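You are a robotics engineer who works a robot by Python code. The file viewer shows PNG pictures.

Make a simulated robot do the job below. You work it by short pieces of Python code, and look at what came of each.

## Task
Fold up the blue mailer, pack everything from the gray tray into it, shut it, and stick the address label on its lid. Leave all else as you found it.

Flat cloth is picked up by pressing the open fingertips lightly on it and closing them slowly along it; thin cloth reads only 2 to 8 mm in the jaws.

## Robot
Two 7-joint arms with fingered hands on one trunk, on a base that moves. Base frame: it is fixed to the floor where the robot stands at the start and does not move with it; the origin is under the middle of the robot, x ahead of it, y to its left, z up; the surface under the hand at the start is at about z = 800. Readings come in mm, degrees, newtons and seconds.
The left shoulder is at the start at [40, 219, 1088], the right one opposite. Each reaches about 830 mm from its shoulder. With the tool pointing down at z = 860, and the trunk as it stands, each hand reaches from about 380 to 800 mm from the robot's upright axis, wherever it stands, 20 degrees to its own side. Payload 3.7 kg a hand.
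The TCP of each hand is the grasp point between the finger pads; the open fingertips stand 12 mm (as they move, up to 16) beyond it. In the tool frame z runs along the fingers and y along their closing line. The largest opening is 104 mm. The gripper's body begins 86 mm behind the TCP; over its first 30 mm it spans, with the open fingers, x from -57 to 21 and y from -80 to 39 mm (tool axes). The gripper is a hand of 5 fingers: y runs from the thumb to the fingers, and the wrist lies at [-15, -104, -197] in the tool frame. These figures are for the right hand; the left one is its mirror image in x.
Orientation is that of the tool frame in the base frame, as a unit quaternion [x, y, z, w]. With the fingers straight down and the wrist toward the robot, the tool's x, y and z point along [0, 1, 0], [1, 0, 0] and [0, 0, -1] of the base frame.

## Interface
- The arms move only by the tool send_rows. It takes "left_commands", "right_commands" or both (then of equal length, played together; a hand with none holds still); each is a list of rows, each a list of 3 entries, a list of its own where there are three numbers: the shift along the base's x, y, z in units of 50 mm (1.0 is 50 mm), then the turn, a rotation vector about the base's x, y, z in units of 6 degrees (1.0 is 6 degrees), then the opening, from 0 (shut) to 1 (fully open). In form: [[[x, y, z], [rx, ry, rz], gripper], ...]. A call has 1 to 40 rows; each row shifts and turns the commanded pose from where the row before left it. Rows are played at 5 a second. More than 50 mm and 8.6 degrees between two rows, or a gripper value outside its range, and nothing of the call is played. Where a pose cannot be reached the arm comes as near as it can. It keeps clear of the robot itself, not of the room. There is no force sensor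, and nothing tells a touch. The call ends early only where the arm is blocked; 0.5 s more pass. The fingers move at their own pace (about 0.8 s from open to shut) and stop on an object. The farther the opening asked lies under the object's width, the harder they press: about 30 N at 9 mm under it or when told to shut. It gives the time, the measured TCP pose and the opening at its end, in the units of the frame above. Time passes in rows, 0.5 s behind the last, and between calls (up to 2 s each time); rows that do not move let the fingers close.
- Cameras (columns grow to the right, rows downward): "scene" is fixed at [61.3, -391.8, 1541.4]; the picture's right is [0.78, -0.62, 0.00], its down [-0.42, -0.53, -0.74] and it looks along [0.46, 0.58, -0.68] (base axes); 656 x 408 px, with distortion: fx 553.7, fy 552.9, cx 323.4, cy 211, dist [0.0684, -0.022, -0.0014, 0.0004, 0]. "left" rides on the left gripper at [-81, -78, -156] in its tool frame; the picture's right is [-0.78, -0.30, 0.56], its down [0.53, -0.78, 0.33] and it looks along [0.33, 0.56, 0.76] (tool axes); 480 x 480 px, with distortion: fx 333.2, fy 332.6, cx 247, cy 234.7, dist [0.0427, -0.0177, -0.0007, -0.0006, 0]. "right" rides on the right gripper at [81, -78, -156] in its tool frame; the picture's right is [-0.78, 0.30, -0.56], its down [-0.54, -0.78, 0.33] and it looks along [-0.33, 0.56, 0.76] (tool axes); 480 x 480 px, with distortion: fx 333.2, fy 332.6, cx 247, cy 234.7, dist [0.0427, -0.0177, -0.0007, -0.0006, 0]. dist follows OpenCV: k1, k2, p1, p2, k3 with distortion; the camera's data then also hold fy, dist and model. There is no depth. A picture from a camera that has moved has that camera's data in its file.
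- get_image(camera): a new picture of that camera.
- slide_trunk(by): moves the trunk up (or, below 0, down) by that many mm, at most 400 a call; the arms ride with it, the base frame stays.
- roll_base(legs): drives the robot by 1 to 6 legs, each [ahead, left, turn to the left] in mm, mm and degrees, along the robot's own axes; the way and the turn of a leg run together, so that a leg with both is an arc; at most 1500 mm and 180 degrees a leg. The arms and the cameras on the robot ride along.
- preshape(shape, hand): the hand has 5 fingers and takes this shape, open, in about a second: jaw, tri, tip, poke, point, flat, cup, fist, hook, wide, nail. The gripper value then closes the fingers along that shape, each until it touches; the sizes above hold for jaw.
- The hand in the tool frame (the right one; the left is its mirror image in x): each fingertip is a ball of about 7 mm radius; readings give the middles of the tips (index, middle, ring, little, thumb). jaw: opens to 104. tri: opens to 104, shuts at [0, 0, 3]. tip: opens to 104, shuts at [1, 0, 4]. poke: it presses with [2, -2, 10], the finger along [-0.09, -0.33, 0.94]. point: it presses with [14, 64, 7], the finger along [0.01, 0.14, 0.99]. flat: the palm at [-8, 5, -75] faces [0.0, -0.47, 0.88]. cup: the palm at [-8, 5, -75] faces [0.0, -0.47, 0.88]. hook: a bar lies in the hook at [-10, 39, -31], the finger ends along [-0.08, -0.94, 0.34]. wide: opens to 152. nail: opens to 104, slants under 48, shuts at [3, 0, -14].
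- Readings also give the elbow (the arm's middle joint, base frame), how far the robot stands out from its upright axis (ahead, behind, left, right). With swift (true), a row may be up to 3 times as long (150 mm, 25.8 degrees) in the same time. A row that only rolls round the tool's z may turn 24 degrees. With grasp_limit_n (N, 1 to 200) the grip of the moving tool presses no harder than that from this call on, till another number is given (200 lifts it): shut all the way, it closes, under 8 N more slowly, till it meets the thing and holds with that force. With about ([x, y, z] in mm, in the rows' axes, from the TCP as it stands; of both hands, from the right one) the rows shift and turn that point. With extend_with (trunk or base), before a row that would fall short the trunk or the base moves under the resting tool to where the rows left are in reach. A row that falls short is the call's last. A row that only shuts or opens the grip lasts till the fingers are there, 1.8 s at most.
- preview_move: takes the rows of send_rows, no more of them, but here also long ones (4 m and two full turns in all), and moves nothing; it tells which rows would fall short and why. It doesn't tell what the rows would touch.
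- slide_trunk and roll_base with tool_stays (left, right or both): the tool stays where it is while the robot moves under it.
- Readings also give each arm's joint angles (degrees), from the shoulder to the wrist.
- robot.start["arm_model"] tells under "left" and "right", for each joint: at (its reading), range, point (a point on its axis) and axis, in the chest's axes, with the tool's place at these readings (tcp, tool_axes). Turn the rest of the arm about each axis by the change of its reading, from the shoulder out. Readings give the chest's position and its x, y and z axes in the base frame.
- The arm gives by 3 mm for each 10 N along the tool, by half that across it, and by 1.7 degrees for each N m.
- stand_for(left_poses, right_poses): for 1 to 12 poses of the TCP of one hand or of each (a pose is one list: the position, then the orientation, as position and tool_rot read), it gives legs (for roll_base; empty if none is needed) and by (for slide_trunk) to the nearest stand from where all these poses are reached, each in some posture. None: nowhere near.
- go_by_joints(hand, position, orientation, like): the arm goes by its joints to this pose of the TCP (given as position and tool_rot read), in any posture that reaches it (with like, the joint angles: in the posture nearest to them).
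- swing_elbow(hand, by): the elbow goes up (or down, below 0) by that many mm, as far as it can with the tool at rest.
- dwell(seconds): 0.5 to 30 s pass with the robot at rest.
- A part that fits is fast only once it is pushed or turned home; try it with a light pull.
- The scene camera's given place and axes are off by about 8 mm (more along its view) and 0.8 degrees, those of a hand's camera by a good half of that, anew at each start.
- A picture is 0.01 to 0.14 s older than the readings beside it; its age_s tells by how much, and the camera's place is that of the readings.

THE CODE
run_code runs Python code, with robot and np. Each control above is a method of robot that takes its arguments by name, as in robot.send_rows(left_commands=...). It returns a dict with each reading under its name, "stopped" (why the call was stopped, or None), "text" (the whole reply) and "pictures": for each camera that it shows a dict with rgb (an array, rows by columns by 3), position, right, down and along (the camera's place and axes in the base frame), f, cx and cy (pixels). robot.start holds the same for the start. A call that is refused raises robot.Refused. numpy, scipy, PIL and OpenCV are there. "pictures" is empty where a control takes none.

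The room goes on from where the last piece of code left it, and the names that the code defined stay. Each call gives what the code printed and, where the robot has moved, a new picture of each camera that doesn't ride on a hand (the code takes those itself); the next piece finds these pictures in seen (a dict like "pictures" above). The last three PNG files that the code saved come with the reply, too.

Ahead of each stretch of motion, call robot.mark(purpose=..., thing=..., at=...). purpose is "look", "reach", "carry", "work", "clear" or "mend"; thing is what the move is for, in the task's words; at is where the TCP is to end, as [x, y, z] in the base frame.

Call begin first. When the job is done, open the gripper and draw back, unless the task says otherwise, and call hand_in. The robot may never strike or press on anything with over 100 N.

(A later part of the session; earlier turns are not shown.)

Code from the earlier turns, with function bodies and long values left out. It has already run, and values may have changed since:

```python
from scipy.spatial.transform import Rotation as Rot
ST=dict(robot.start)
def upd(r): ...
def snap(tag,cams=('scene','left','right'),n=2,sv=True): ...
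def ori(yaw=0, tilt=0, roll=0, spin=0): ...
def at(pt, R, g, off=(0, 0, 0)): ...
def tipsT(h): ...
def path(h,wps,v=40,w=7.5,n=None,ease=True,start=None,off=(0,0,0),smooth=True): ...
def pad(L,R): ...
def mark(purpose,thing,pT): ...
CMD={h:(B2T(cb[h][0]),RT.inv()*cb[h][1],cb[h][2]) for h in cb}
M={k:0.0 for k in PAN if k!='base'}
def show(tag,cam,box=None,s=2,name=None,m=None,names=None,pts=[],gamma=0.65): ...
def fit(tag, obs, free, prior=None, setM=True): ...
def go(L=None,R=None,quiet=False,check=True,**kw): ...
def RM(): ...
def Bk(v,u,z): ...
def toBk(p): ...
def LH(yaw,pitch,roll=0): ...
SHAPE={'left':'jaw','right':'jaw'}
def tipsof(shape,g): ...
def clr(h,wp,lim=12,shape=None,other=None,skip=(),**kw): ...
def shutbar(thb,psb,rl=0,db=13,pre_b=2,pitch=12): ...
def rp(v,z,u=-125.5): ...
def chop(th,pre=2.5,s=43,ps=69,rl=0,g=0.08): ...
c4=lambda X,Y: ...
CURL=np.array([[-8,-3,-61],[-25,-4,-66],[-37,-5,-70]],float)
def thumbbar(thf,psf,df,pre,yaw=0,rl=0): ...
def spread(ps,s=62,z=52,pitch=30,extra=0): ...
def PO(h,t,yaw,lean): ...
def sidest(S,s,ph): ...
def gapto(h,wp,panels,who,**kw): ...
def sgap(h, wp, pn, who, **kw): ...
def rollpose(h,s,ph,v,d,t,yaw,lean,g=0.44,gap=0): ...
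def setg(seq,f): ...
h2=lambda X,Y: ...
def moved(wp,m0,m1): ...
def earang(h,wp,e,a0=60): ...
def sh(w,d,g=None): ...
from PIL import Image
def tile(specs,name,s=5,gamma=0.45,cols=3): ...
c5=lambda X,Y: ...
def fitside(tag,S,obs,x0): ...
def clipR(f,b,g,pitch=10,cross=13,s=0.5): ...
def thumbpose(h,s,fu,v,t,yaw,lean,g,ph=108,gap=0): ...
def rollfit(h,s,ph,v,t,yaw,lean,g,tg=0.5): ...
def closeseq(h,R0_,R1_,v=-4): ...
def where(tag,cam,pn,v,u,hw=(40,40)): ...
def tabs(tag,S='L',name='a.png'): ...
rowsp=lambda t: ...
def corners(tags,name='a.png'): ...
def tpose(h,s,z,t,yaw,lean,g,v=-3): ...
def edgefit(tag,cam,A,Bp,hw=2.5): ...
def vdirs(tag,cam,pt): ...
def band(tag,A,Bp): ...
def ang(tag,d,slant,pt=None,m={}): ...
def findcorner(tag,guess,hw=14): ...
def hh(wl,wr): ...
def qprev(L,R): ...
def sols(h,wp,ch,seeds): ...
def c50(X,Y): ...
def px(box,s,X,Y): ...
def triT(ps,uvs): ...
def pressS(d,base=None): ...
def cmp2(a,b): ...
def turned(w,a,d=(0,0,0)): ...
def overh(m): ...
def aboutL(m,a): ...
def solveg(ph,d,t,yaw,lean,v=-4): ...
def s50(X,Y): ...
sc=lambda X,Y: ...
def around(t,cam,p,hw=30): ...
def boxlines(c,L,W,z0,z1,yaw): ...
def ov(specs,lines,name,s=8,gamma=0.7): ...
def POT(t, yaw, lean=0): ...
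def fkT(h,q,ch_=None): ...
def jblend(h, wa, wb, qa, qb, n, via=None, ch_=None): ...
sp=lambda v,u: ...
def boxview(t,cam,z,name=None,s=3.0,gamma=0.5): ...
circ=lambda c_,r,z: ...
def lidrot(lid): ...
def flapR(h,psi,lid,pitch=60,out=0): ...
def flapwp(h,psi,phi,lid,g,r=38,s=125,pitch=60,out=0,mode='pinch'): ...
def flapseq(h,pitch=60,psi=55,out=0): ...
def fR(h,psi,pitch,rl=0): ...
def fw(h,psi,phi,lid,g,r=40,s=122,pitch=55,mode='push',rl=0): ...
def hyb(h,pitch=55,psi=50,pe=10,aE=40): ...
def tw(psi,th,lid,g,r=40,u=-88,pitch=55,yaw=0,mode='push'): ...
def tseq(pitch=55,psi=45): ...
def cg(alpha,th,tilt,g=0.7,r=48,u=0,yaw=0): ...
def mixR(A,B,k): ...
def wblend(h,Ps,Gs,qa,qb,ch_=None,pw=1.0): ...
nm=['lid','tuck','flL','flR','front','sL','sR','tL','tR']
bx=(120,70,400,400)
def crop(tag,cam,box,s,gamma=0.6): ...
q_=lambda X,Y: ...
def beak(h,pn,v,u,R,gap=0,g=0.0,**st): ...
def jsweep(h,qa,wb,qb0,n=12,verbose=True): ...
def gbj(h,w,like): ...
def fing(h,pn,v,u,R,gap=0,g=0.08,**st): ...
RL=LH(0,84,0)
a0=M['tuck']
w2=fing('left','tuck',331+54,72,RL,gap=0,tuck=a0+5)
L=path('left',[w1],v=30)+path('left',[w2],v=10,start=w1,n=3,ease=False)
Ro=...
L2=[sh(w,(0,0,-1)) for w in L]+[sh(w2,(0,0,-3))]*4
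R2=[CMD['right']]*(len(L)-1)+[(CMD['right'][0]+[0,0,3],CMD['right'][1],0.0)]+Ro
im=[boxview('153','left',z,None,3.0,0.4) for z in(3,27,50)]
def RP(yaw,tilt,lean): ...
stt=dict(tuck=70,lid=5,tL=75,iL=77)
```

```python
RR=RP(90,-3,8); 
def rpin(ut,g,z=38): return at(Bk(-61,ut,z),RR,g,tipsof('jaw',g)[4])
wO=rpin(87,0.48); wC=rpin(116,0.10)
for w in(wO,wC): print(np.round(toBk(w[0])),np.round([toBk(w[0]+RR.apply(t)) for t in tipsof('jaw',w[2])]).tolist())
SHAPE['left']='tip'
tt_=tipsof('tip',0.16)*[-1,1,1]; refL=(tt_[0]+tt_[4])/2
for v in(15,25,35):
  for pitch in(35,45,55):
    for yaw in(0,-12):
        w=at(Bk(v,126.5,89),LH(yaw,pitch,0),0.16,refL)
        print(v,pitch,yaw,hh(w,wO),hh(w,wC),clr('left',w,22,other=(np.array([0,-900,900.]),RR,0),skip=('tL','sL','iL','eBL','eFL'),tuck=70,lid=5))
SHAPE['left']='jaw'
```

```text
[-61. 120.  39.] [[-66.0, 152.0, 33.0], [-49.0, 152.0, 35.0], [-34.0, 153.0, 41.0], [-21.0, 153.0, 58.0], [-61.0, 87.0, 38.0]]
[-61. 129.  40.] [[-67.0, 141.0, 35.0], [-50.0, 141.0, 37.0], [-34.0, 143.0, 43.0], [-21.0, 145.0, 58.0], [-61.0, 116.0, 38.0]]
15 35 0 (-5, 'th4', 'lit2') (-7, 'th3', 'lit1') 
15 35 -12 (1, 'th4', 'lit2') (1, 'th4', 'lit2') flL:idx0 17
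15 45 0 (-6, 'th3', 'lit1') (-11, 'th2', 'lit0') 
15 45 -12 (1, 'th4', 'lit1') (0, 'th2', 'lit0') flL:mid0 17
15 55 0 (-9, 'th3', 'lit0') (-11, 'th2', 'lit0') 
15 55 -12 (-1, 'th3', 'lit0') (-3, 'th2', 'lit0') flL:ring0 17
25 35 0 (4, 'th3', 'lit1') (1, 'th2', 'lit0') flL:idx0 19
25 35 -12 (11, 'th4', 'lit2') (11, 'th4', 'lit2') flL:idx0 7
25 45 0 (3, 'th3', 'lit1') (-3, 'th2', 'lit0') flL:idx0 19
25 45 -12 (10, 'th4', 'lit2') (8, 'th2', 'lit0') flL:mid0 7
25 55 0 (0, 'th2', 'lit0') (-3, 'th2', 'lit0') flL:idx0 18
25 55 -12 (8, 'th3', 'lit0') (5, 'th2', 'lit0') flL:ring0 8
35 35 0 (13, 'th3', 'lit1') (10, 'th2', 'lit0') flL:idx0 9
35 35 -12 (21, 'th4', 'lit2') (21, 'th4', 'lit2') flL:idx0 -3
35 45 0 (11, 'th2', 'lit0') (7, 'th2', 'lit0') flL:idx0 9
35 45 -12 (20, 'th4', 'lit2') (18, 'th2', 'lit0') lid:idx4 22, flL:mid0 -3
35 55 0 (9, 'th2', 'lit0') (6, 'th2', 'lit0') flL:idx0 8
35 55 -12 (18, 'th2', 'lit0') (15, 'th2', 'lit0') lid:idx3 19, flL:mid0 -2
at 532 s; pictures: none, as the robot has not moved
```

```python
RR=RP(94,-3,11); wO=rpin(87,0.48,40); wC=rpin(116,0.10,40)
print(clr('right',wO,14,other=(np.array([0,900,900.]),RR,0),**stt),'|',clr('right',wC,14,other=(np.array([0,900,900.]),RR,0),tuck=70,lid=5))
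SHAPE['left']='tip'
for v in(25,32,40):
  for pitch in(15,22,30):
    for yaw in(0,-8):
        w=at(Bk(v,126.5,89),LH(yaw,pitch,0),0.14,refL)
        print(v,pitch,yaw,hh(w,wO),hh(w,wC),clr('left',w,25,other=(np.array([0,-900,900.]),RR,0),skip=('tL','sL','iL','eBL','eFL'),tuck=70,lid=5),sols('left',w,None,[[70,45,-50,80,90,-60,30]]))
SHAPE['left']='jaw'
```

```text
front:th3 8, sL:idx6 11, iL:th6 8 | front:th3 9, eFL:th6 3, sL:idx6 0, tL:th4 9, iL:th6 2
25 15 0 (12, 'th3', 'lit3') (10, 'th3', 'lit3')  [([29, 45, -25, 85, 116, -47, 13], 48, [-378, 294, 99])]
25 15 -8 (17, 'th4', 'lit3') (15, 'th4', 'lit3') flL:idx1 17 [([35, 42, -26, 76, 120, -59, 7], 44, [-352, 281, 104])]
25 22 0 (12, 'th3', 'lit2') (9, 'th3', 'lit2') flL:idx1 23 [([34, 50, -32, 88, 113, -44, 17], 51, [-373, 311, 124])]
25 22 -8 (17, 'th4', 'lit3') (15, 'th4', 'lit3') flL:idx0 14 [([38, 46, -31, 79, 117, -56, 9], 47, [-350, 294, 121])]
25 30 0 (11, 'th3', 'lit2') (7, 'th2', 'lit1') flL:idx0 20 [([41, 54, -40, 91, 107, -42, 23], 53, [-366, 324, 152])]
25 30 -8 (18, 'th4', 'lit2') (15, 'th3', 'lit2') flL:idx0 11 [([43, 49, -37, 83, 112, -54, 12], 52, [-347, 307, 143])]
32 15 0 (18, 'th3', 'lit3') (17, 'th3', 'lit3') flL:idx2 19 [([31, 44, -25, 83, 116, -48, 13], 48, [-371, 290, 100])]
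32 15 -8 (24, 'th4', 'lit3') (22, 'th4', 'lit3') flL:idx1 12 [([37, 41, -26, 74, 120, -59, 6], 44, [-346, 277, 105])]
32 22 0 (18, 'th3', 'lit2') (16, 'th2', 'lit2') flL:idx1 17 [([35, 49, -32, 86, 113, -45, 17], 51, [-367, 306, 123])]
32 22 -8 (24, 'th4', 'lit3') (22, 'th4', 'lit3') flL:idx1 8 [([40, 45, -31, 77, 116, -57, 9], 48, [-344, 290, 122])]
32 30 0 (18, 'th2', 'lit1') (13, 'th2', 'lit1') flL:idx0 14 [([41, 53, -40, 90, 107, -43, 22], 54, [-361, 320, 150])]
32 30 -8 (24, 'th3', 'lit2') (22, 'th2', 'lit1') flL:idx0 4 [([44, 48, -37, 81, 111, -54, 12], 53, [-341, 302, 142])]
40 15 0 (26, 'th3', 'lit3') (24, 'th2', 'lit2') flL:idx2 12 [([32, 43, -26, 81, 116, -48, 13], 48, [-364, 286, 100])]
40 15 -8 (32, 'th4', 'lit3') (30, 'th4', 'lit3') back:idx5 24, lid:idx5 23, flL:idx2 5 [([38, 40, -27, 71, 120, -60, 6], 44, [-338, 272, 106])]
40 22 0 (25, 'th2', 'lit2') (22, 'th2', 'lit2') flL:idx2 10 [([36, 48, -32, 84, 112, -46, 16], 52, [-360, 301, 122])]
40 22 -8 (32, 'th4', 'lit3') (30, 'th4', 'lit3') back:idx5 25, lid:idx5 23, flL:idx1 1 [([41, 43, -32, 75, 116, -58, 8], 48, [-337, 284, 122])]
40 30 0 (25, 'th2', 'lit1') (21, 'th2', 'lit1') lid:idx5 25, flL:idx0 6 [([42, 52, -40, 88, 106, -44, 22], 56, [-354, 315, 148])]
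40 30 -8 (32, 'th3', 'lit2') (29, 'th2', 'lit1') lid:idx5 22, flL:idx0 -3 [([45, 47, -37, 79, 111, -55, 11], 53, [-334, 297, 142])]
at 532 s; pictures: none, as the robot has not moved
```

```python
lz=M['lid']
P=[fing('left','tuck',331+54,72,RL,tuck=a,lid=lz) for a in(97,107,116,123)]
up=[fing('left','tuck',331+54,72,RL,tuck=a,lid=lz-0.5) for a in(112,98,84,70)]
L=[sh(w,(0,0,-1.5)) for w in P]+[sh(P[-1],(0,0,-1.5))]+up+[sh(up[-1],(-3,8,18))]
Rmid=RP(25,15,10)
Rr=path('right',[(Bk(-55,-120,215),Rmid,0.45)],v=30,w=8.2)
print(len(L),len(Rr))
Lp,Rp=pad(L,Rr)
for a,c in zip(Lp,Rp):
    s2=clr('right',c,25,other=a,tuck=100)
    if s2: print(np.round(toBk(a[0])),np.round(toBk(c[0])),s2)
print(qprev(Lp,Rp))
wH=(wO[0]+[-10,0,75],wO[1],0.48)
print(qprev(None,Rr+path('right',[wH,wO],start=Rr[-1])))
```

```text
10 11
[  4.  70. 244.] [ -16. -127.  237.] tuck:th6 21
[  9.  70. 232.] [ -37. -124.  225.] tuck:mid6 23
[  6.  70. 245.] [ -41. -123.  223.] tuck:mid6 20
[  6.  70. 259.] [ -45. -122.  221.] tuck:mid6 19
[ 11.  70. 274.] [ -49. -121.  218.] tuck:mid6 19
[  7.  78. 292.] [ -53. -120.  216.] tuck:mid6 20
[  7.  78. 292.] [ -55. -120.  215.] tuck:mid6 21
ok
ok
at 532 s; pictures: scene
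```

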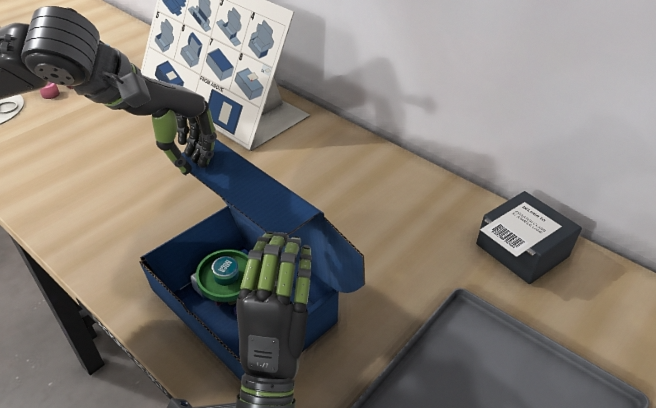

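```python
Rr=path('right',[(Bk(-62,-120,215),Rmid,0.45)],v=30,w=8.2)
mark('work','mailer lid (tuck flap)',L[3][0])
go(L[:4],Rr[:4])
snap('154',sv=False); M['tuck']=123
show('154','scene',bx,3,'a.png',names=nm)
show('154','left',None,2,'b.png',names=nm)
show('154','right',None,2,'c.png',names=nm); print(ST['left_fingertips'])
```

```text
t 532.8 stopped None base [-184.6, -15.0, 11.6] chest z 1087.1
left T [-20.5 -21.9 223.1] dev [ 1.1 -0.4  2.6] rot [ 0.1 -0.3  0.1] w 8.4 q [97, 41, -75, 104, 71, -84, 60]
    idx [ -9.6 -28.7 219.2] mid [ -6.6 -11.9 216.6] thumb [-32.8 -21.8 220.4] tool [-5.4, 11.4, 4.5] [-0.6, -12.3, 2.7]
right T [ -79.7 -211.2  228.3] dev [-0.   1.2 -2. ] rot [-0.5 -0.2  0. ] w 42.7 q [59, 54, -78, 138, -41, -54, 95]
    idx [ -70.7 -198.4  253.5] mid [ -63.1 -214.3  254.9] thumb [ -85.6 -215.2  199.6] tool [6.4, 28.7, 4.2] [0.3, -29.4, 3.2]
[[-5.4, 11.4, 4.5], [11.8, 13.0, 5.4], [28.2, 12.0, 0.3], [41.7, 14.4, -12.2], [-0.6, -12.3, 2.7]]
at 533 s; pictures: scene, a.png, b.png, c.png
```

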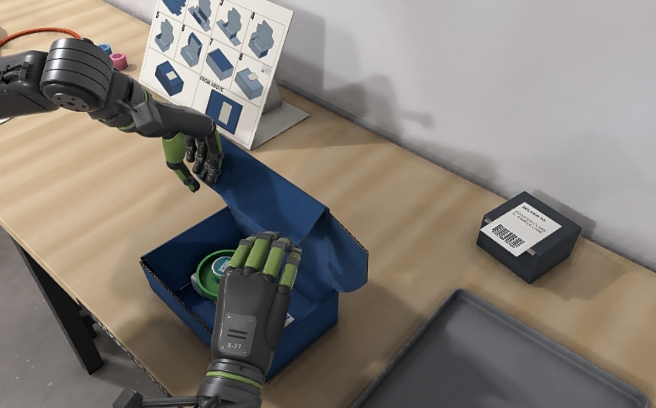

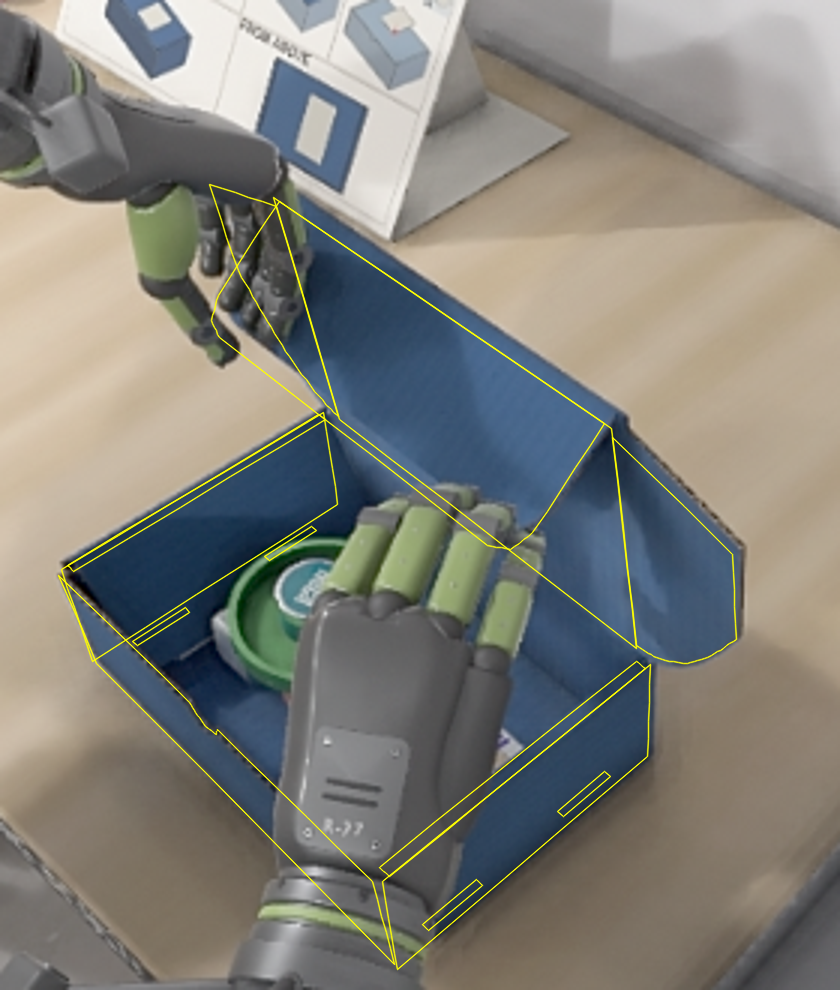

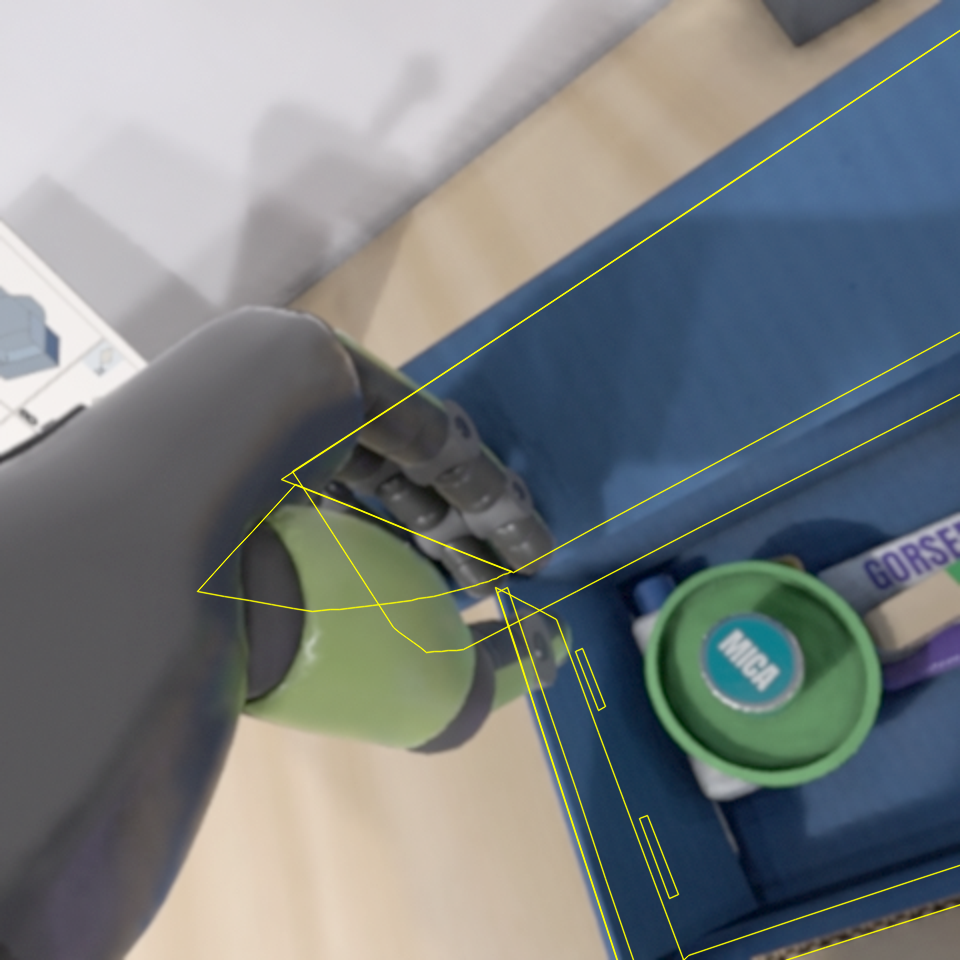

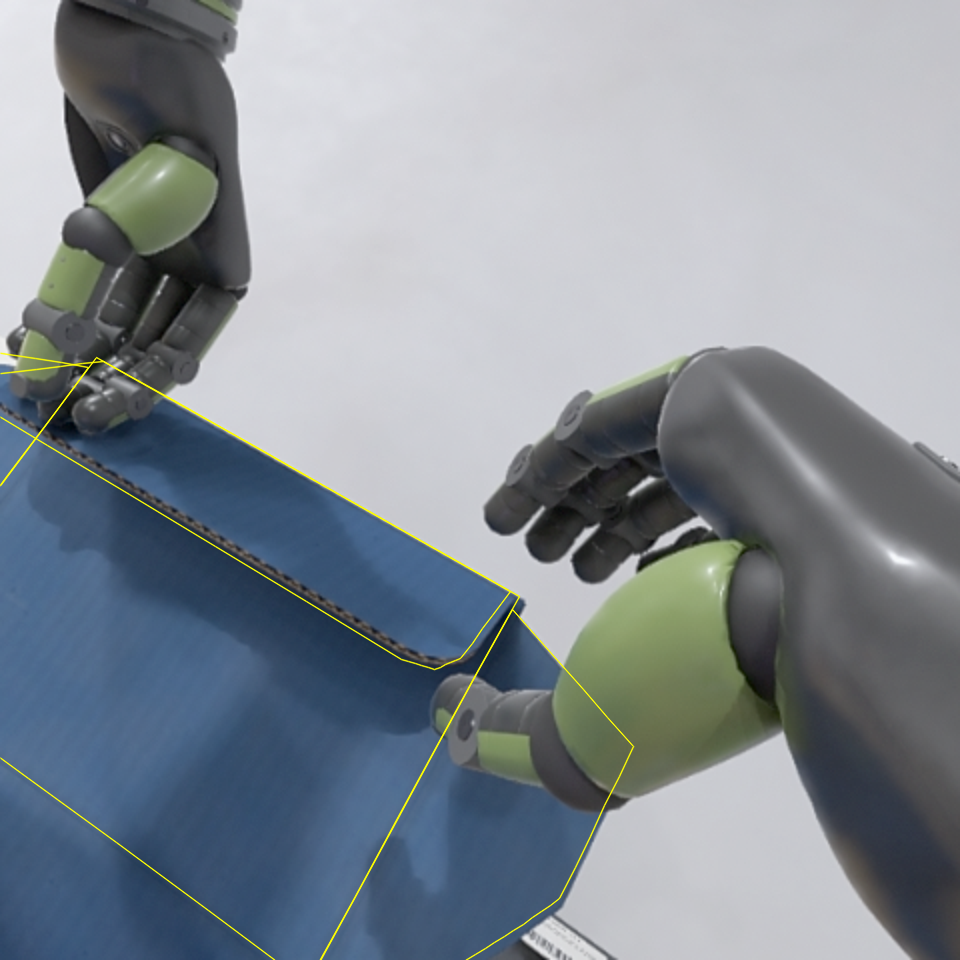

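```python
up=[fing('left','tuck',331+56,72,RL,tuck=a,lid=6.5) for a in(112,98,84,70,58)]
L=up+[sh(up[-1],(-4,10,14)),sh(up[-1],(-8,25,22))]
mark('clear','mailer lid (tuck flap)',L[-1][0])
go(L,Rr[4:])
snap('155',sv=False); M.update(tuck=70,lid=5)
show('155','scene',bx,3,'a.png',names=nm)
show('155','left',None,2,'b.png',names=nm)
show('155','right',None,2,'c.png',names=nm);
```

```text
t 535.4 stopped None base [-184.6, -15.0, 11.6] chest z 1088.8
left T [-15.4   1.5 312.6] dev [ 1.4 -0.9 -0.7] rot [0.1 0.1 0.1] w 8.3 q [106, 39, -71, 94, 79, -91, 52]
    idx [ -4.5  -5.3 308.7] mid [ -3.7  11.  307.8] thumb [-27.7   1.6 310. ] tool [-5.4, 11.4, 4.5] [-0.6, -12.3, 2.7]
right T [-110.6 -203.3  214.3] dev [ 0.2  1.4 -0.7] rot [-0.2 -0.2  0.2] w 45.0 q [90, 41, -74, 138, 42, -87, 71]
    idx [ -85.1 -187.2  222.2] mid [ -79.7 -203.6  224.2] thumb [-135.8 -214.1  198.3] tool [5.7, 30.3, 4.5] [-0.3, -31.5, 3.4]
at 535 s; pictures: scene, a.png, b.png, c.png
```

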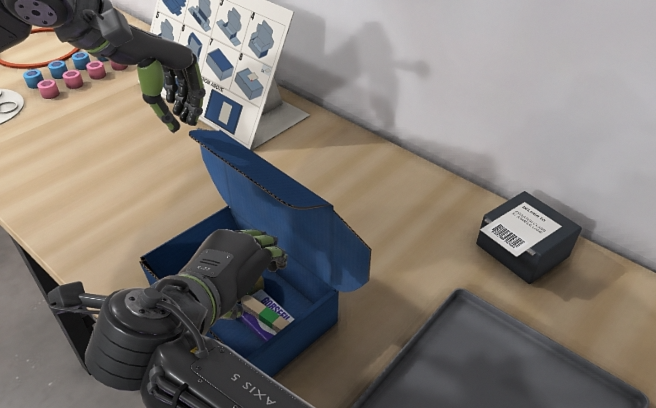

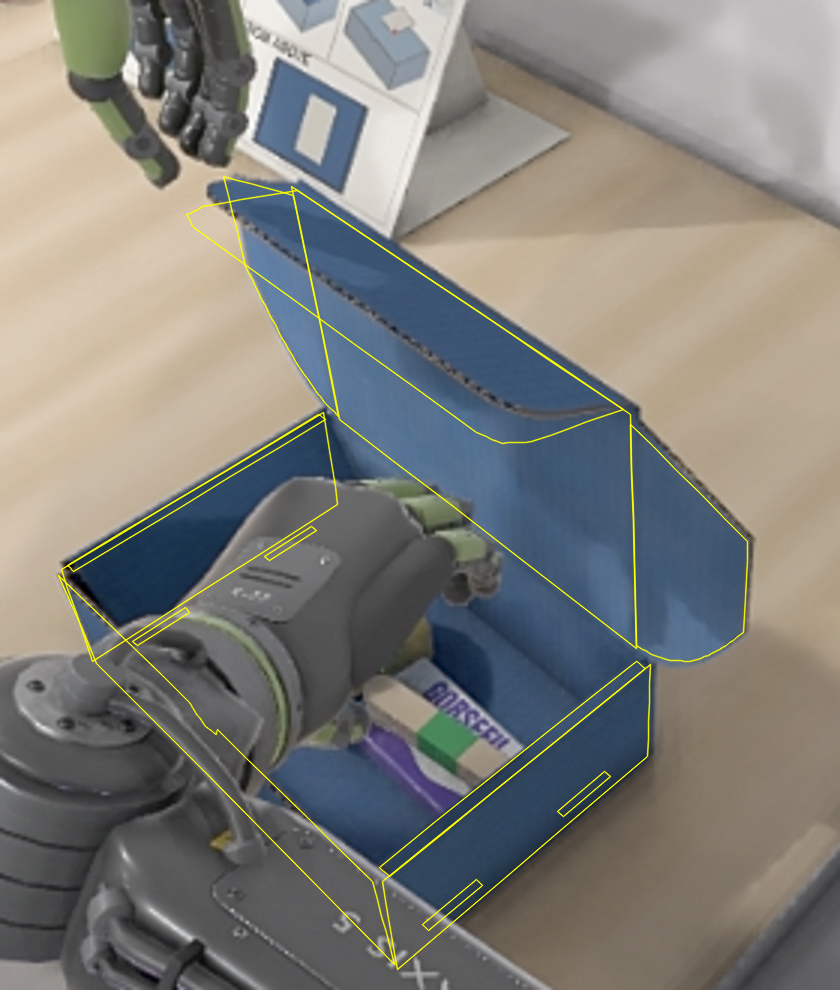

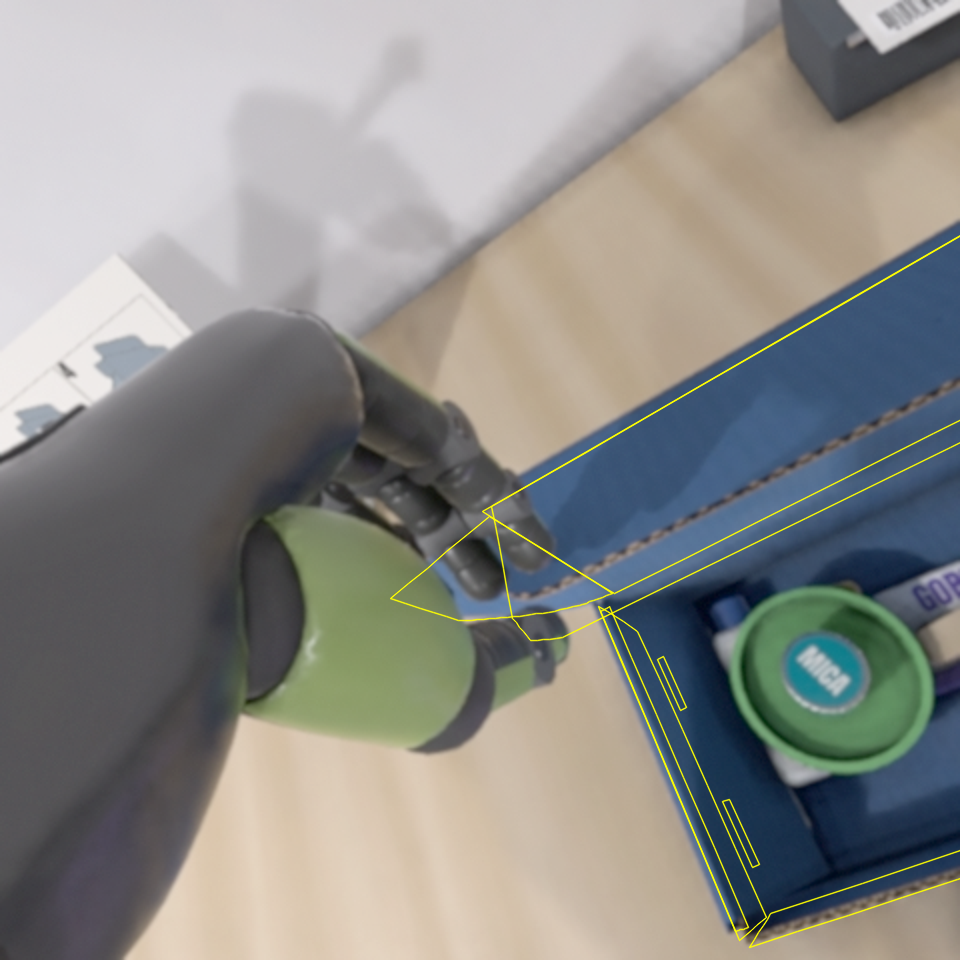

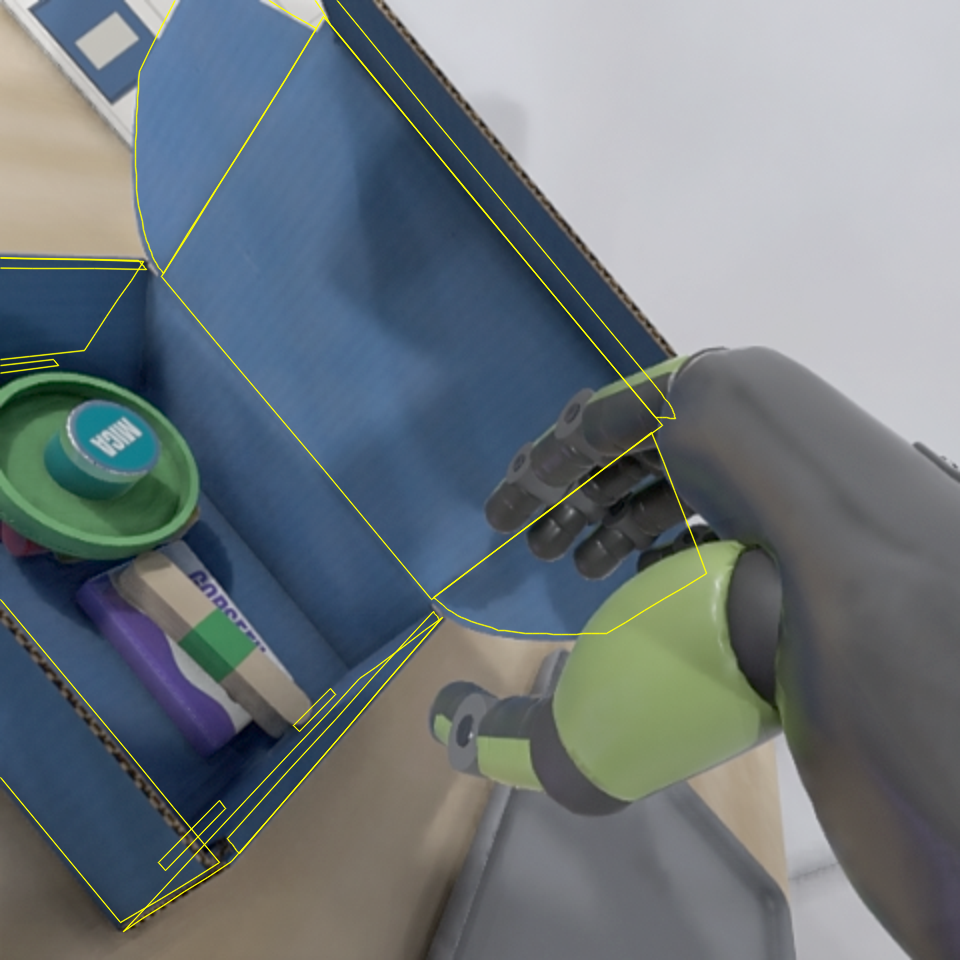

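```python
obs=[('right','front',-85.5,-129.5,h2(124,928)),('right','front',-163.5,-129.5,h2(212,866)),('right','sR',-86.5,-210,h2(243,853)),('right','lid',163.5,-120.5,h2(436,600)),('right','lid',163.5,120.5,h2(161,273)),('right','lid',331,120.5,h2(323,16)),
('left','front',-163.5,129.5,h2(746,938)),('left','sL',-86.5,210,h2(731,929)),('scene','flR',301.5,-190,px(bx,3,754,539)),('scene','lid',331,-120.5,px(bx,3,638,409)),('scene','tuck',400,111,px(bx,3,207,189)),('scene','sR',86.5,-132.5,px(bx,3,651,757)),('scene','front',-85.5,129.5,px(bx,3,97,658)),('left','tuck',404.5,95,h2(560,586))]
fit('155',obs,['dv','du','yaw','back','lid','tuck','front','sL'])
stt=dict(tL=75,iL=77)
RR=RP(94,-3,11); wO=rpin(87,0.48,40); wC=rpin(116,0.10,40)
wH=(wO[0]+RR.apply([0,0,-68]),RR,0.48)
Rr=path('right',[(Bk(-72,20,170),mixR(CMD['right'][1],RR,0.62),0.48),wH,sh(wO,RR.apply([0,0,-30])),wO],v=32,w=7.5)
SHAPE['left']='tip'
RS=LH(0,22,0); wS=at(Bk(28,126.5,97),RS,0.14,refL)
L=path('left',[(Bk(-5,190,270),mixR(CMD['left'][1],RS,0.35),0.5),(Bk(12,195,150),mixR(CMD['left'][1],RS,0.85),0.14),sh(wS,RM().apply([-2,20,14])),wS],v=32,w=7,start=(CMD['left'][0],CMD['left'][1],1.0))
print(len(L),len(Rr)); n=max(len(L),len(Rr))
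Lp,Rp=pad(L,Rr)
for a,c in zip(Lp,Rp):
    s1=clr('left',a,15,other=c,**stt); s2=clr('right',c,12,other=a,**stt)
    if s1 or s2: print(np.round(toBk(a[0])),np.round(toBk(c[0])),s1,'|',s2)
print(clr('left',(CMD['left'][0],CMD['left'][1],1.0),40))
SHAPE['left']='jaw'
print(qprev(Lp,Rp))
```

```text
{'dv': -36.3, 'du': -91.7, 'yaw': -5.2, 'back': 89.2, 'lid': 2.0, 'tuck': 60.8, 'front': 84.5, 'sL': 87.9} res [5.1 3.2 4.3 2.1 3.3 5.6 2.9 1.2 0.7 1.2 2.  0.6 2.3 4.4]
12 14
[ 27. 141. 106.] [-77. 124. 107.] HAND:th3-lit6 27 | HAND:lit6-th3 27
[ 28. 130.  98.] [-71. 122.  79.] sL:th6 13, tL:th6 9, iL:th6 9, HAND:th2-lit4 19 | sL:idx6 10, HAND:lit4-th2 19
[ 28. 130.  98.] [-66. 121.  53.] sL:th6 13, tL:th6 9, iL:th6 9, HAND:th3-lit3 16 | sL:idx6 10, HAND:lit3-th3 16
[ 28. 130.  98.] [-63. 120.  40.] sL:th6 13, tL:th6 9, iL:th6 9, HAND:th3-lit2 15 | front:th2 11, sL:idx6 10, tL:idx2 12, iL:th6 8, HAND:lit2-th3 15

ok
at 535 s; pictures: scene
```

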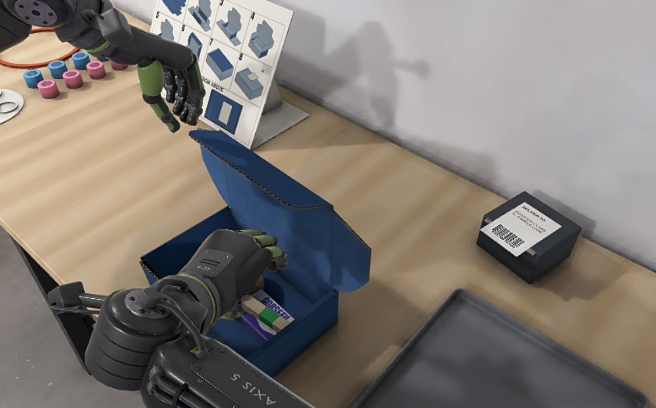

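```python
mark('mend','left side wall of the mailer',wS[0])
upd(robot.preshape(shape='tip',hand='left')); SHAPE['left']='tip'; CMD['left']=(CMD['left'][0],CMD['left'][1],1.0)
wH=(wO[0]+RR.apply([0,0,-58]),RR,0.48)
Rr=path('right',[(Bk(-72,20,170),mixR(CMD['right'][1],RR,0.62),0.48),sh(wH,(-3,-8,16)),wH],v=30,w=7.5,n=14)
L=path('left',[(Bk(-5,190,270),mixR(CMD['left'][1],RS,0.35),0.5),(Bk(12,195,150),mixR(CMD['left'][1],RS,0.85),0.14),sh(wS,RM().apply([-2,18,14])),sh(wS,(0,0,3))],v=32,w=7,n=14)
print([(clr('left',a,12,other=c,**stt),clr('right',c,12,other=a,**stt)) for a,c in zip(L,Rr)][-3:])
go(L,Rr)
snap('156',sv=False,n=3)
nm2=['lid','flL','front','sL','tL','iL','back']
M.update(tL=75,iL=77)
show('156','scene',bx,3,'a.png',names=nm2)
show('156','left',None,2,'b.png',names=nm2,gamma=0.5)
show('156','right',None,2,'c.png',names=nm2,gamma=0.5);
```

```text
[('HAND:th5-lit6 39', 'HAND:lit6-th5 39'), ('HAND:th4-lit6 28', 'HAND:lit6-th4 28'), ('tL:th6 12, HAND:th2-lit6 21', 'HAND:lit6-th2 21')]
t 540.5 stopped None base [-184.6, -15.0, 11.6] chest z 1088.1
left T [  4.1  35.2 101.2] dev [0.3 0.2 0.2] rot [ 0.1 -0.2 -0.2] w 14.2 q [50, 58, -56, 88, 132, -34, 9]
    idx [ 18.2  30.2 100.2] mid [  4.9  82.2 110.8] thumb [-10.5  34.1 100. ] tool [-0.4, 14.5, 3.7] [0.2, -14.5, 2.7]
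right T [-101.    39.7   95.6] dev [-1.4  2.2 -1.6] rot [-0.1 -0.1  0.2] w 48.4 q [87, -1, -84, 81, 80, -61, -10]
    idx [-104.5   70.7   88.6] mid [-88.8  71.7  92. ] thumb [-100.9    7.8   94.5] tool [5.3, 31.3, 4.0] [-0.3, -31.8, 3.3]
at 541 s; pictures: scene, a.png, b.png, c.png
```

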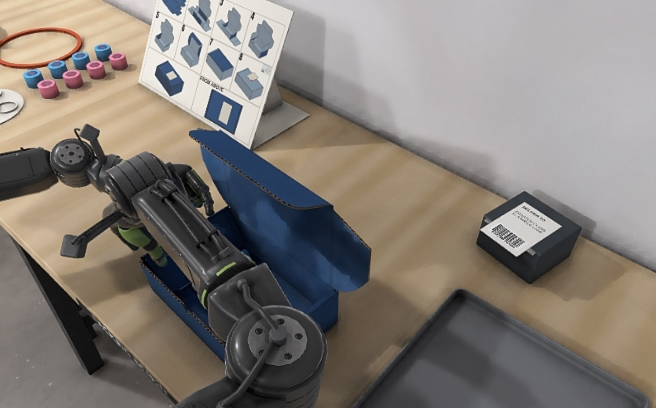

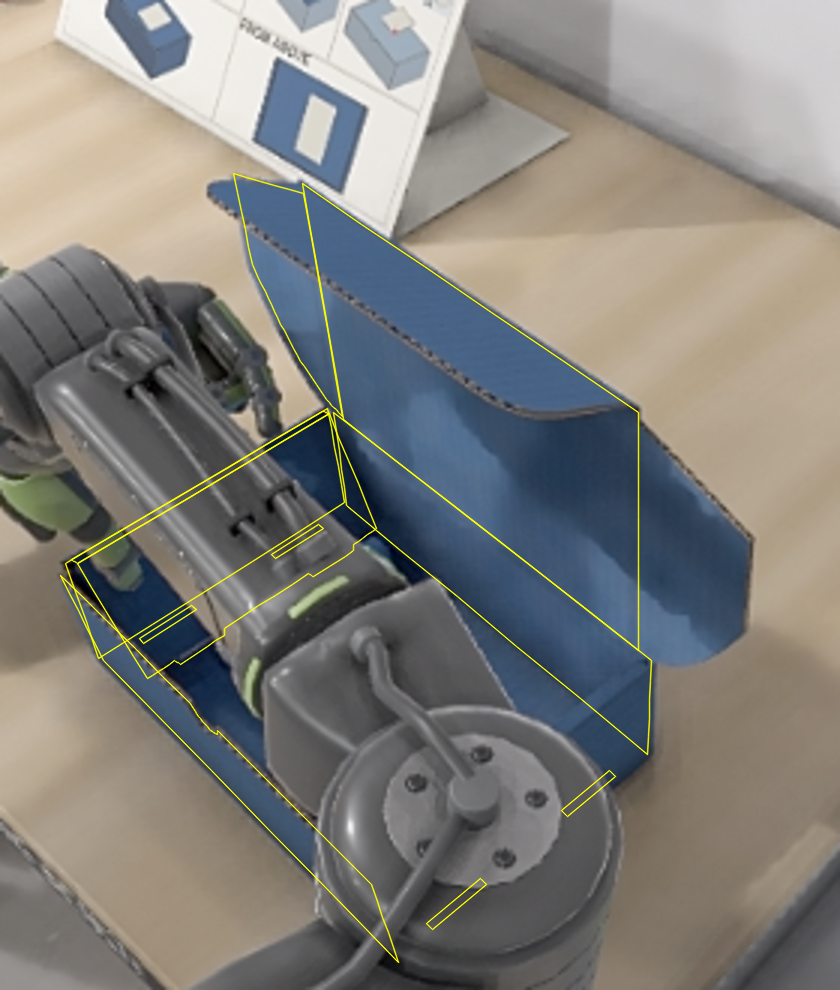

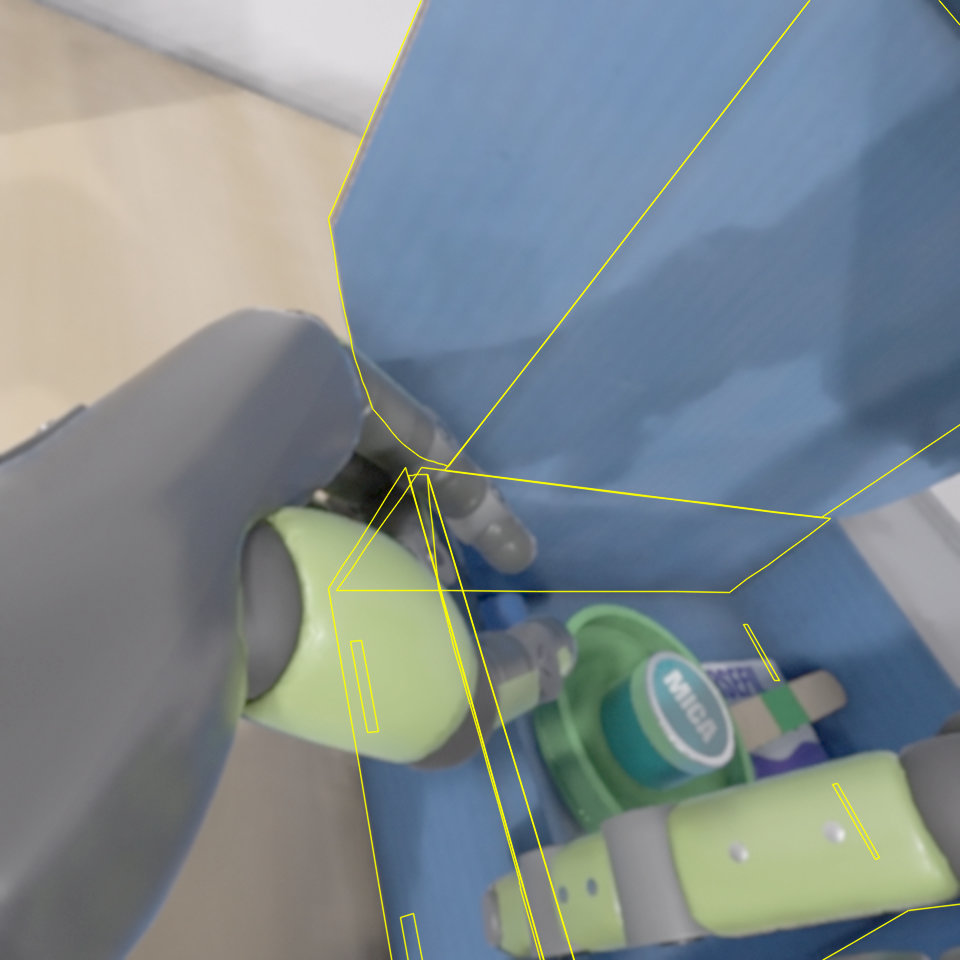

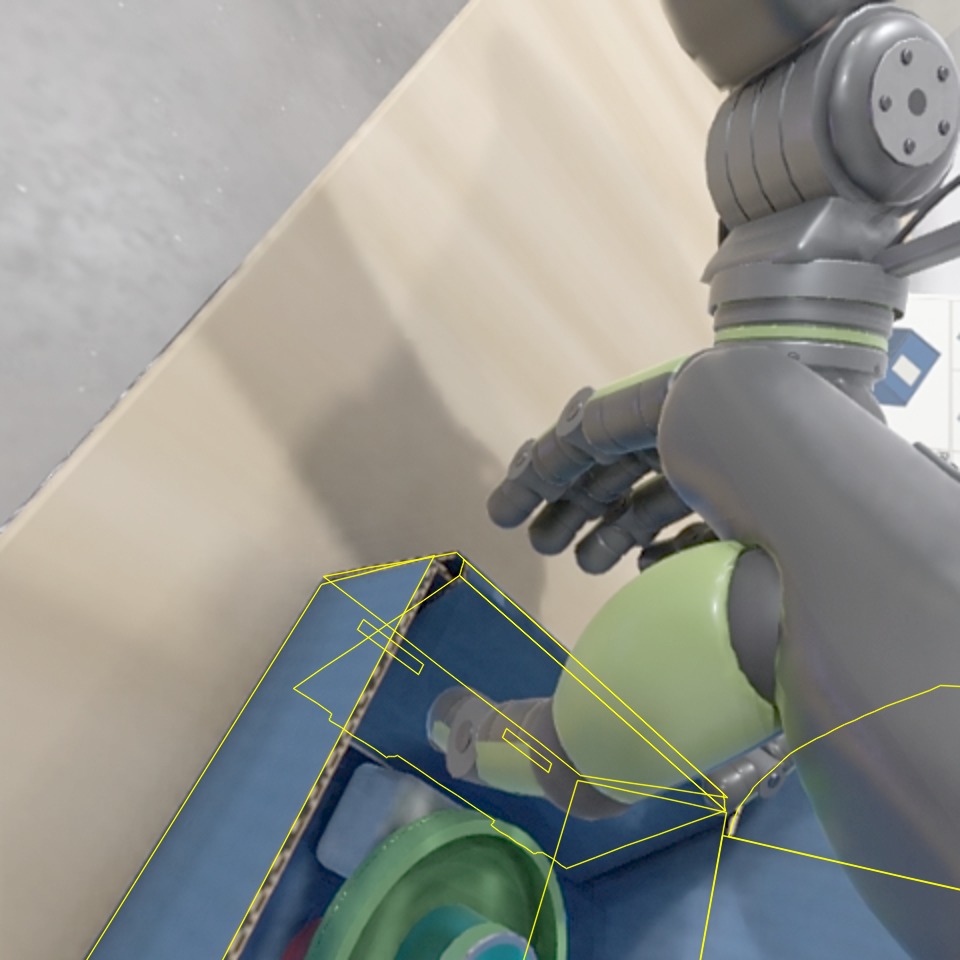

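```python
print(np.round([toBk(p) for p in tipsT('left')[[0,4]]],1))
def prs(z,u=128.3): return at(Bk(28,u,z),RS,0.14,refL)
wO=sh(rpin(87,0.48,40),(1,-2,1.5))
Rr=path('right',[wO],v=14,n=6)
L=[prs(z) for z in(98,95,92,89,86,84)]
mark('mend','left side wall spine of the mailer',L[-1][0])
go(L,Rr)
snap('157',sv=False,n=3)
print(np.round([toBk(p) for p in tipsT('left')[[0,4]]],1)); print(np.round([toBk(p) for p in tipsT('right')],1))
tile([('156','left',(170,220,330,440)),('157','left',(170,220,330,440))],'a.png',4,gamma=0.5,cols=2)
show('157','right',(120,230,400,480),4,'c.png',names=[],gamma=0.45);
```

```text
[[ 43.3 126.4 100.2]
 [ 14.3 127.7 100. ]]
t 542.2 stopped None base [-184.6, -15.0, 11.6] chest z 1087.0
left T [ 5.1 36.2 89. ] dev [ 1.1 -0.5  4. ] rot [-0.3 -0.3 -0.1] w 15.1 q [48, 57, -55, 86, 133, -35, 6]
    idx [18.4 30.7 88.9] mid [ 5.8 83.3 98.3] thumb [-10.4  34.3  89.4] tool [-1.4, 13.8, 4.0] [-1.7, -15.2, 2.9]
right T [-88.2  30.9  39.6] dev [-0.6 -0.5 -2.2] rot [-0.1 -0.1  0.2] w 48.4 q [82, 0, -88, 78, 78, -56, -13]
    idx [-91.8  62.   32.6] mid [-76.1  62.9  36. ] thumb [-88.2  -1.   38.5] tool [5.3, 31.3, 4.0] [-0.3, -31.8, 3.3]
[[ 43.4 126.9  88.9]
 [ 14.4 127.9  89.4]]
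[[-69.2 148.   32.6]
 [-53.7 150.4  36. ]
 [-38.3 151.7  42.7]
 [-26.2 154.7  57.3]
 [-59.9  85.6  38.5]]
at 542 s; pictures: scene, a.png, c.png
```

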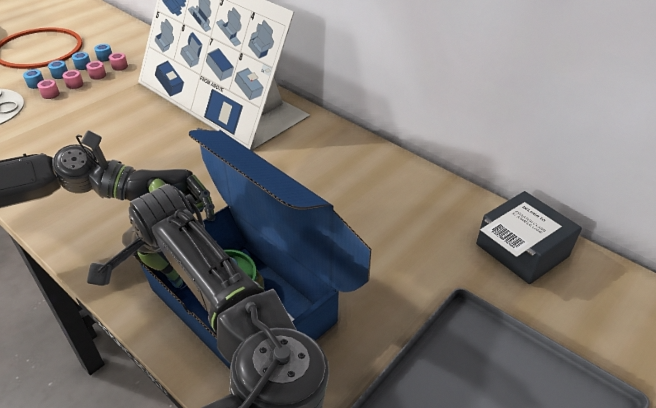

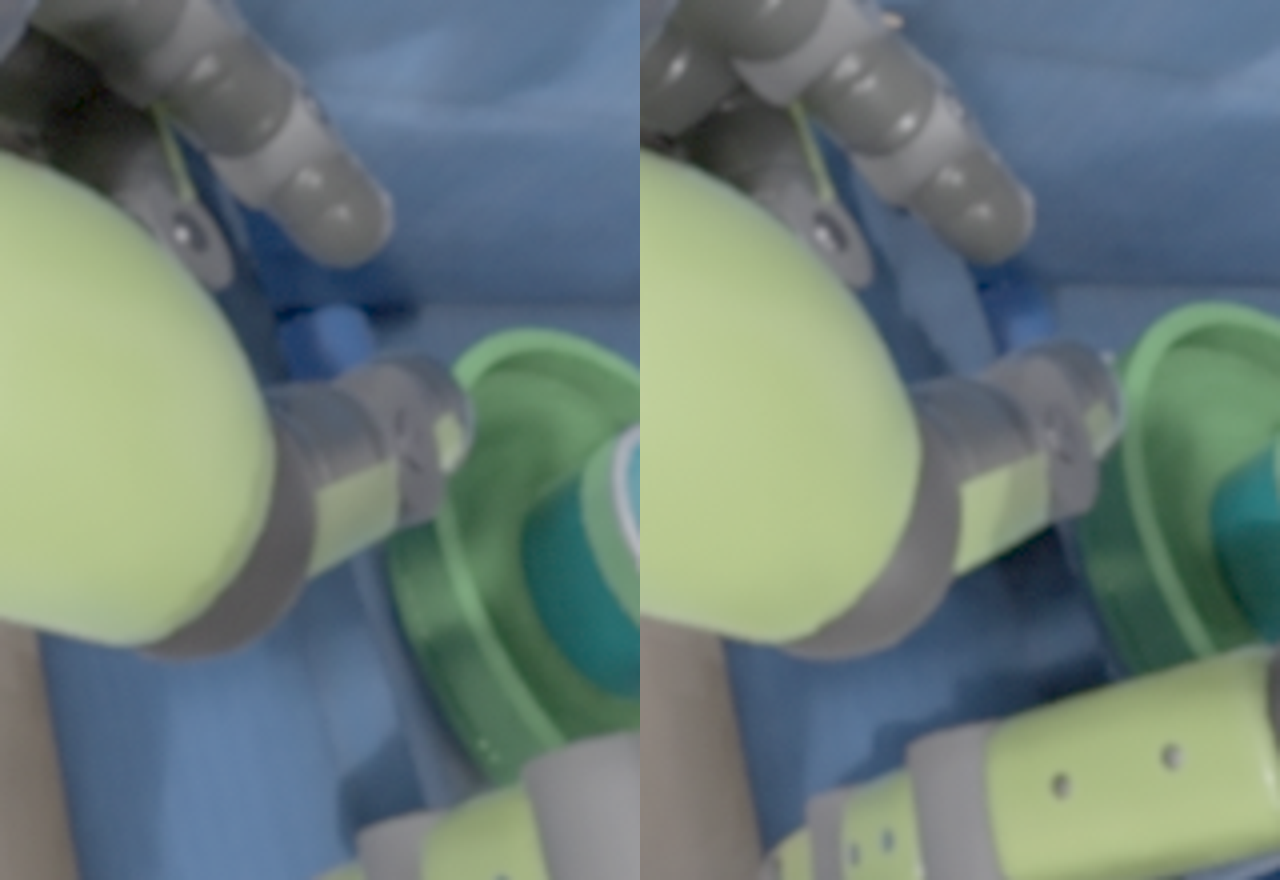

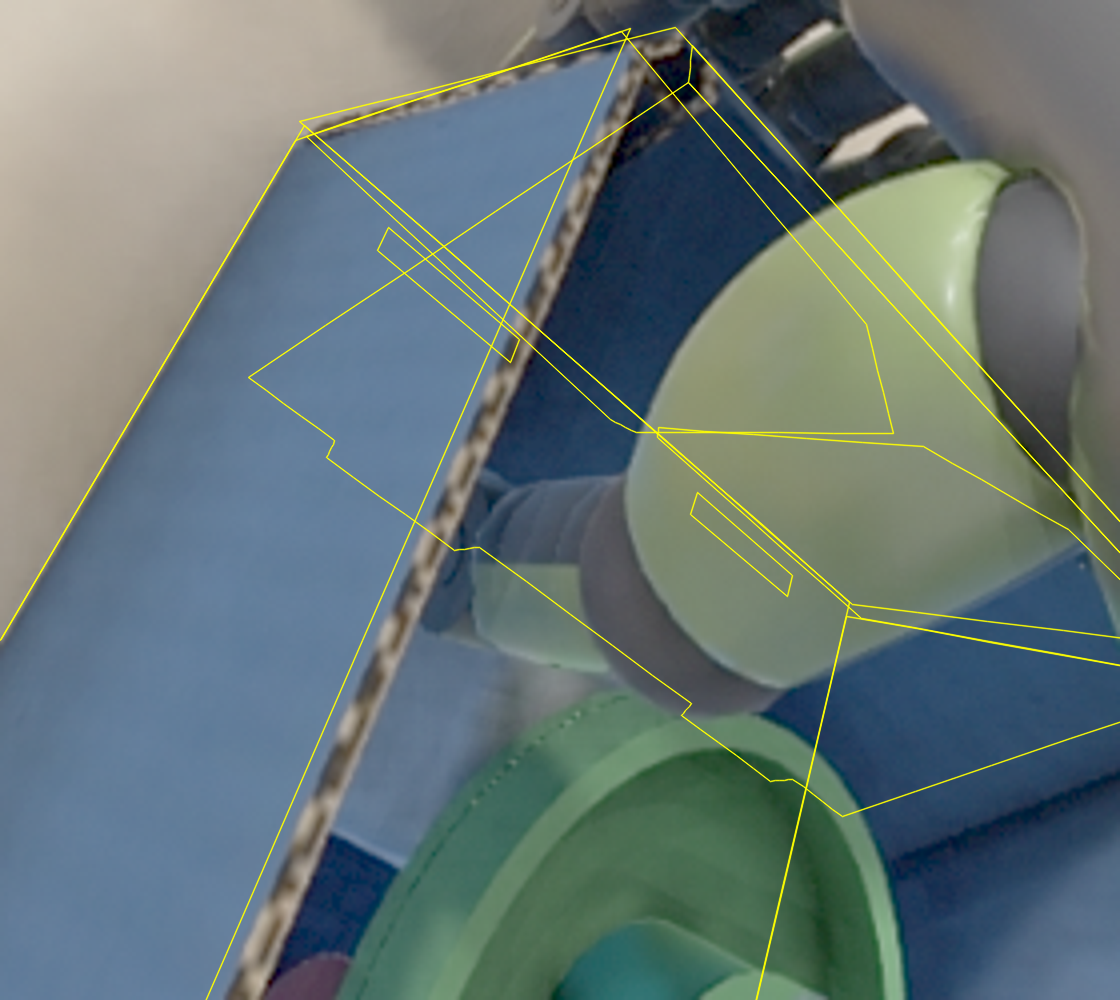

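```python
show('157','right',(265,228,315,278),18,'a.png',names=['tL','sL','iL'],gamma=0.4)
show('156','right',(205,262,255,312),18,'b.png',names=['tL','sL','iL'],gamma=0.4)
tile([('156','scene',(135,225,235,310)),('157','scene',(135,225,235,310))],'c.png',7,gamma=0.4,cols=2)
```

```text
at 542 s; pictures: a.png, b.png, c.png
```

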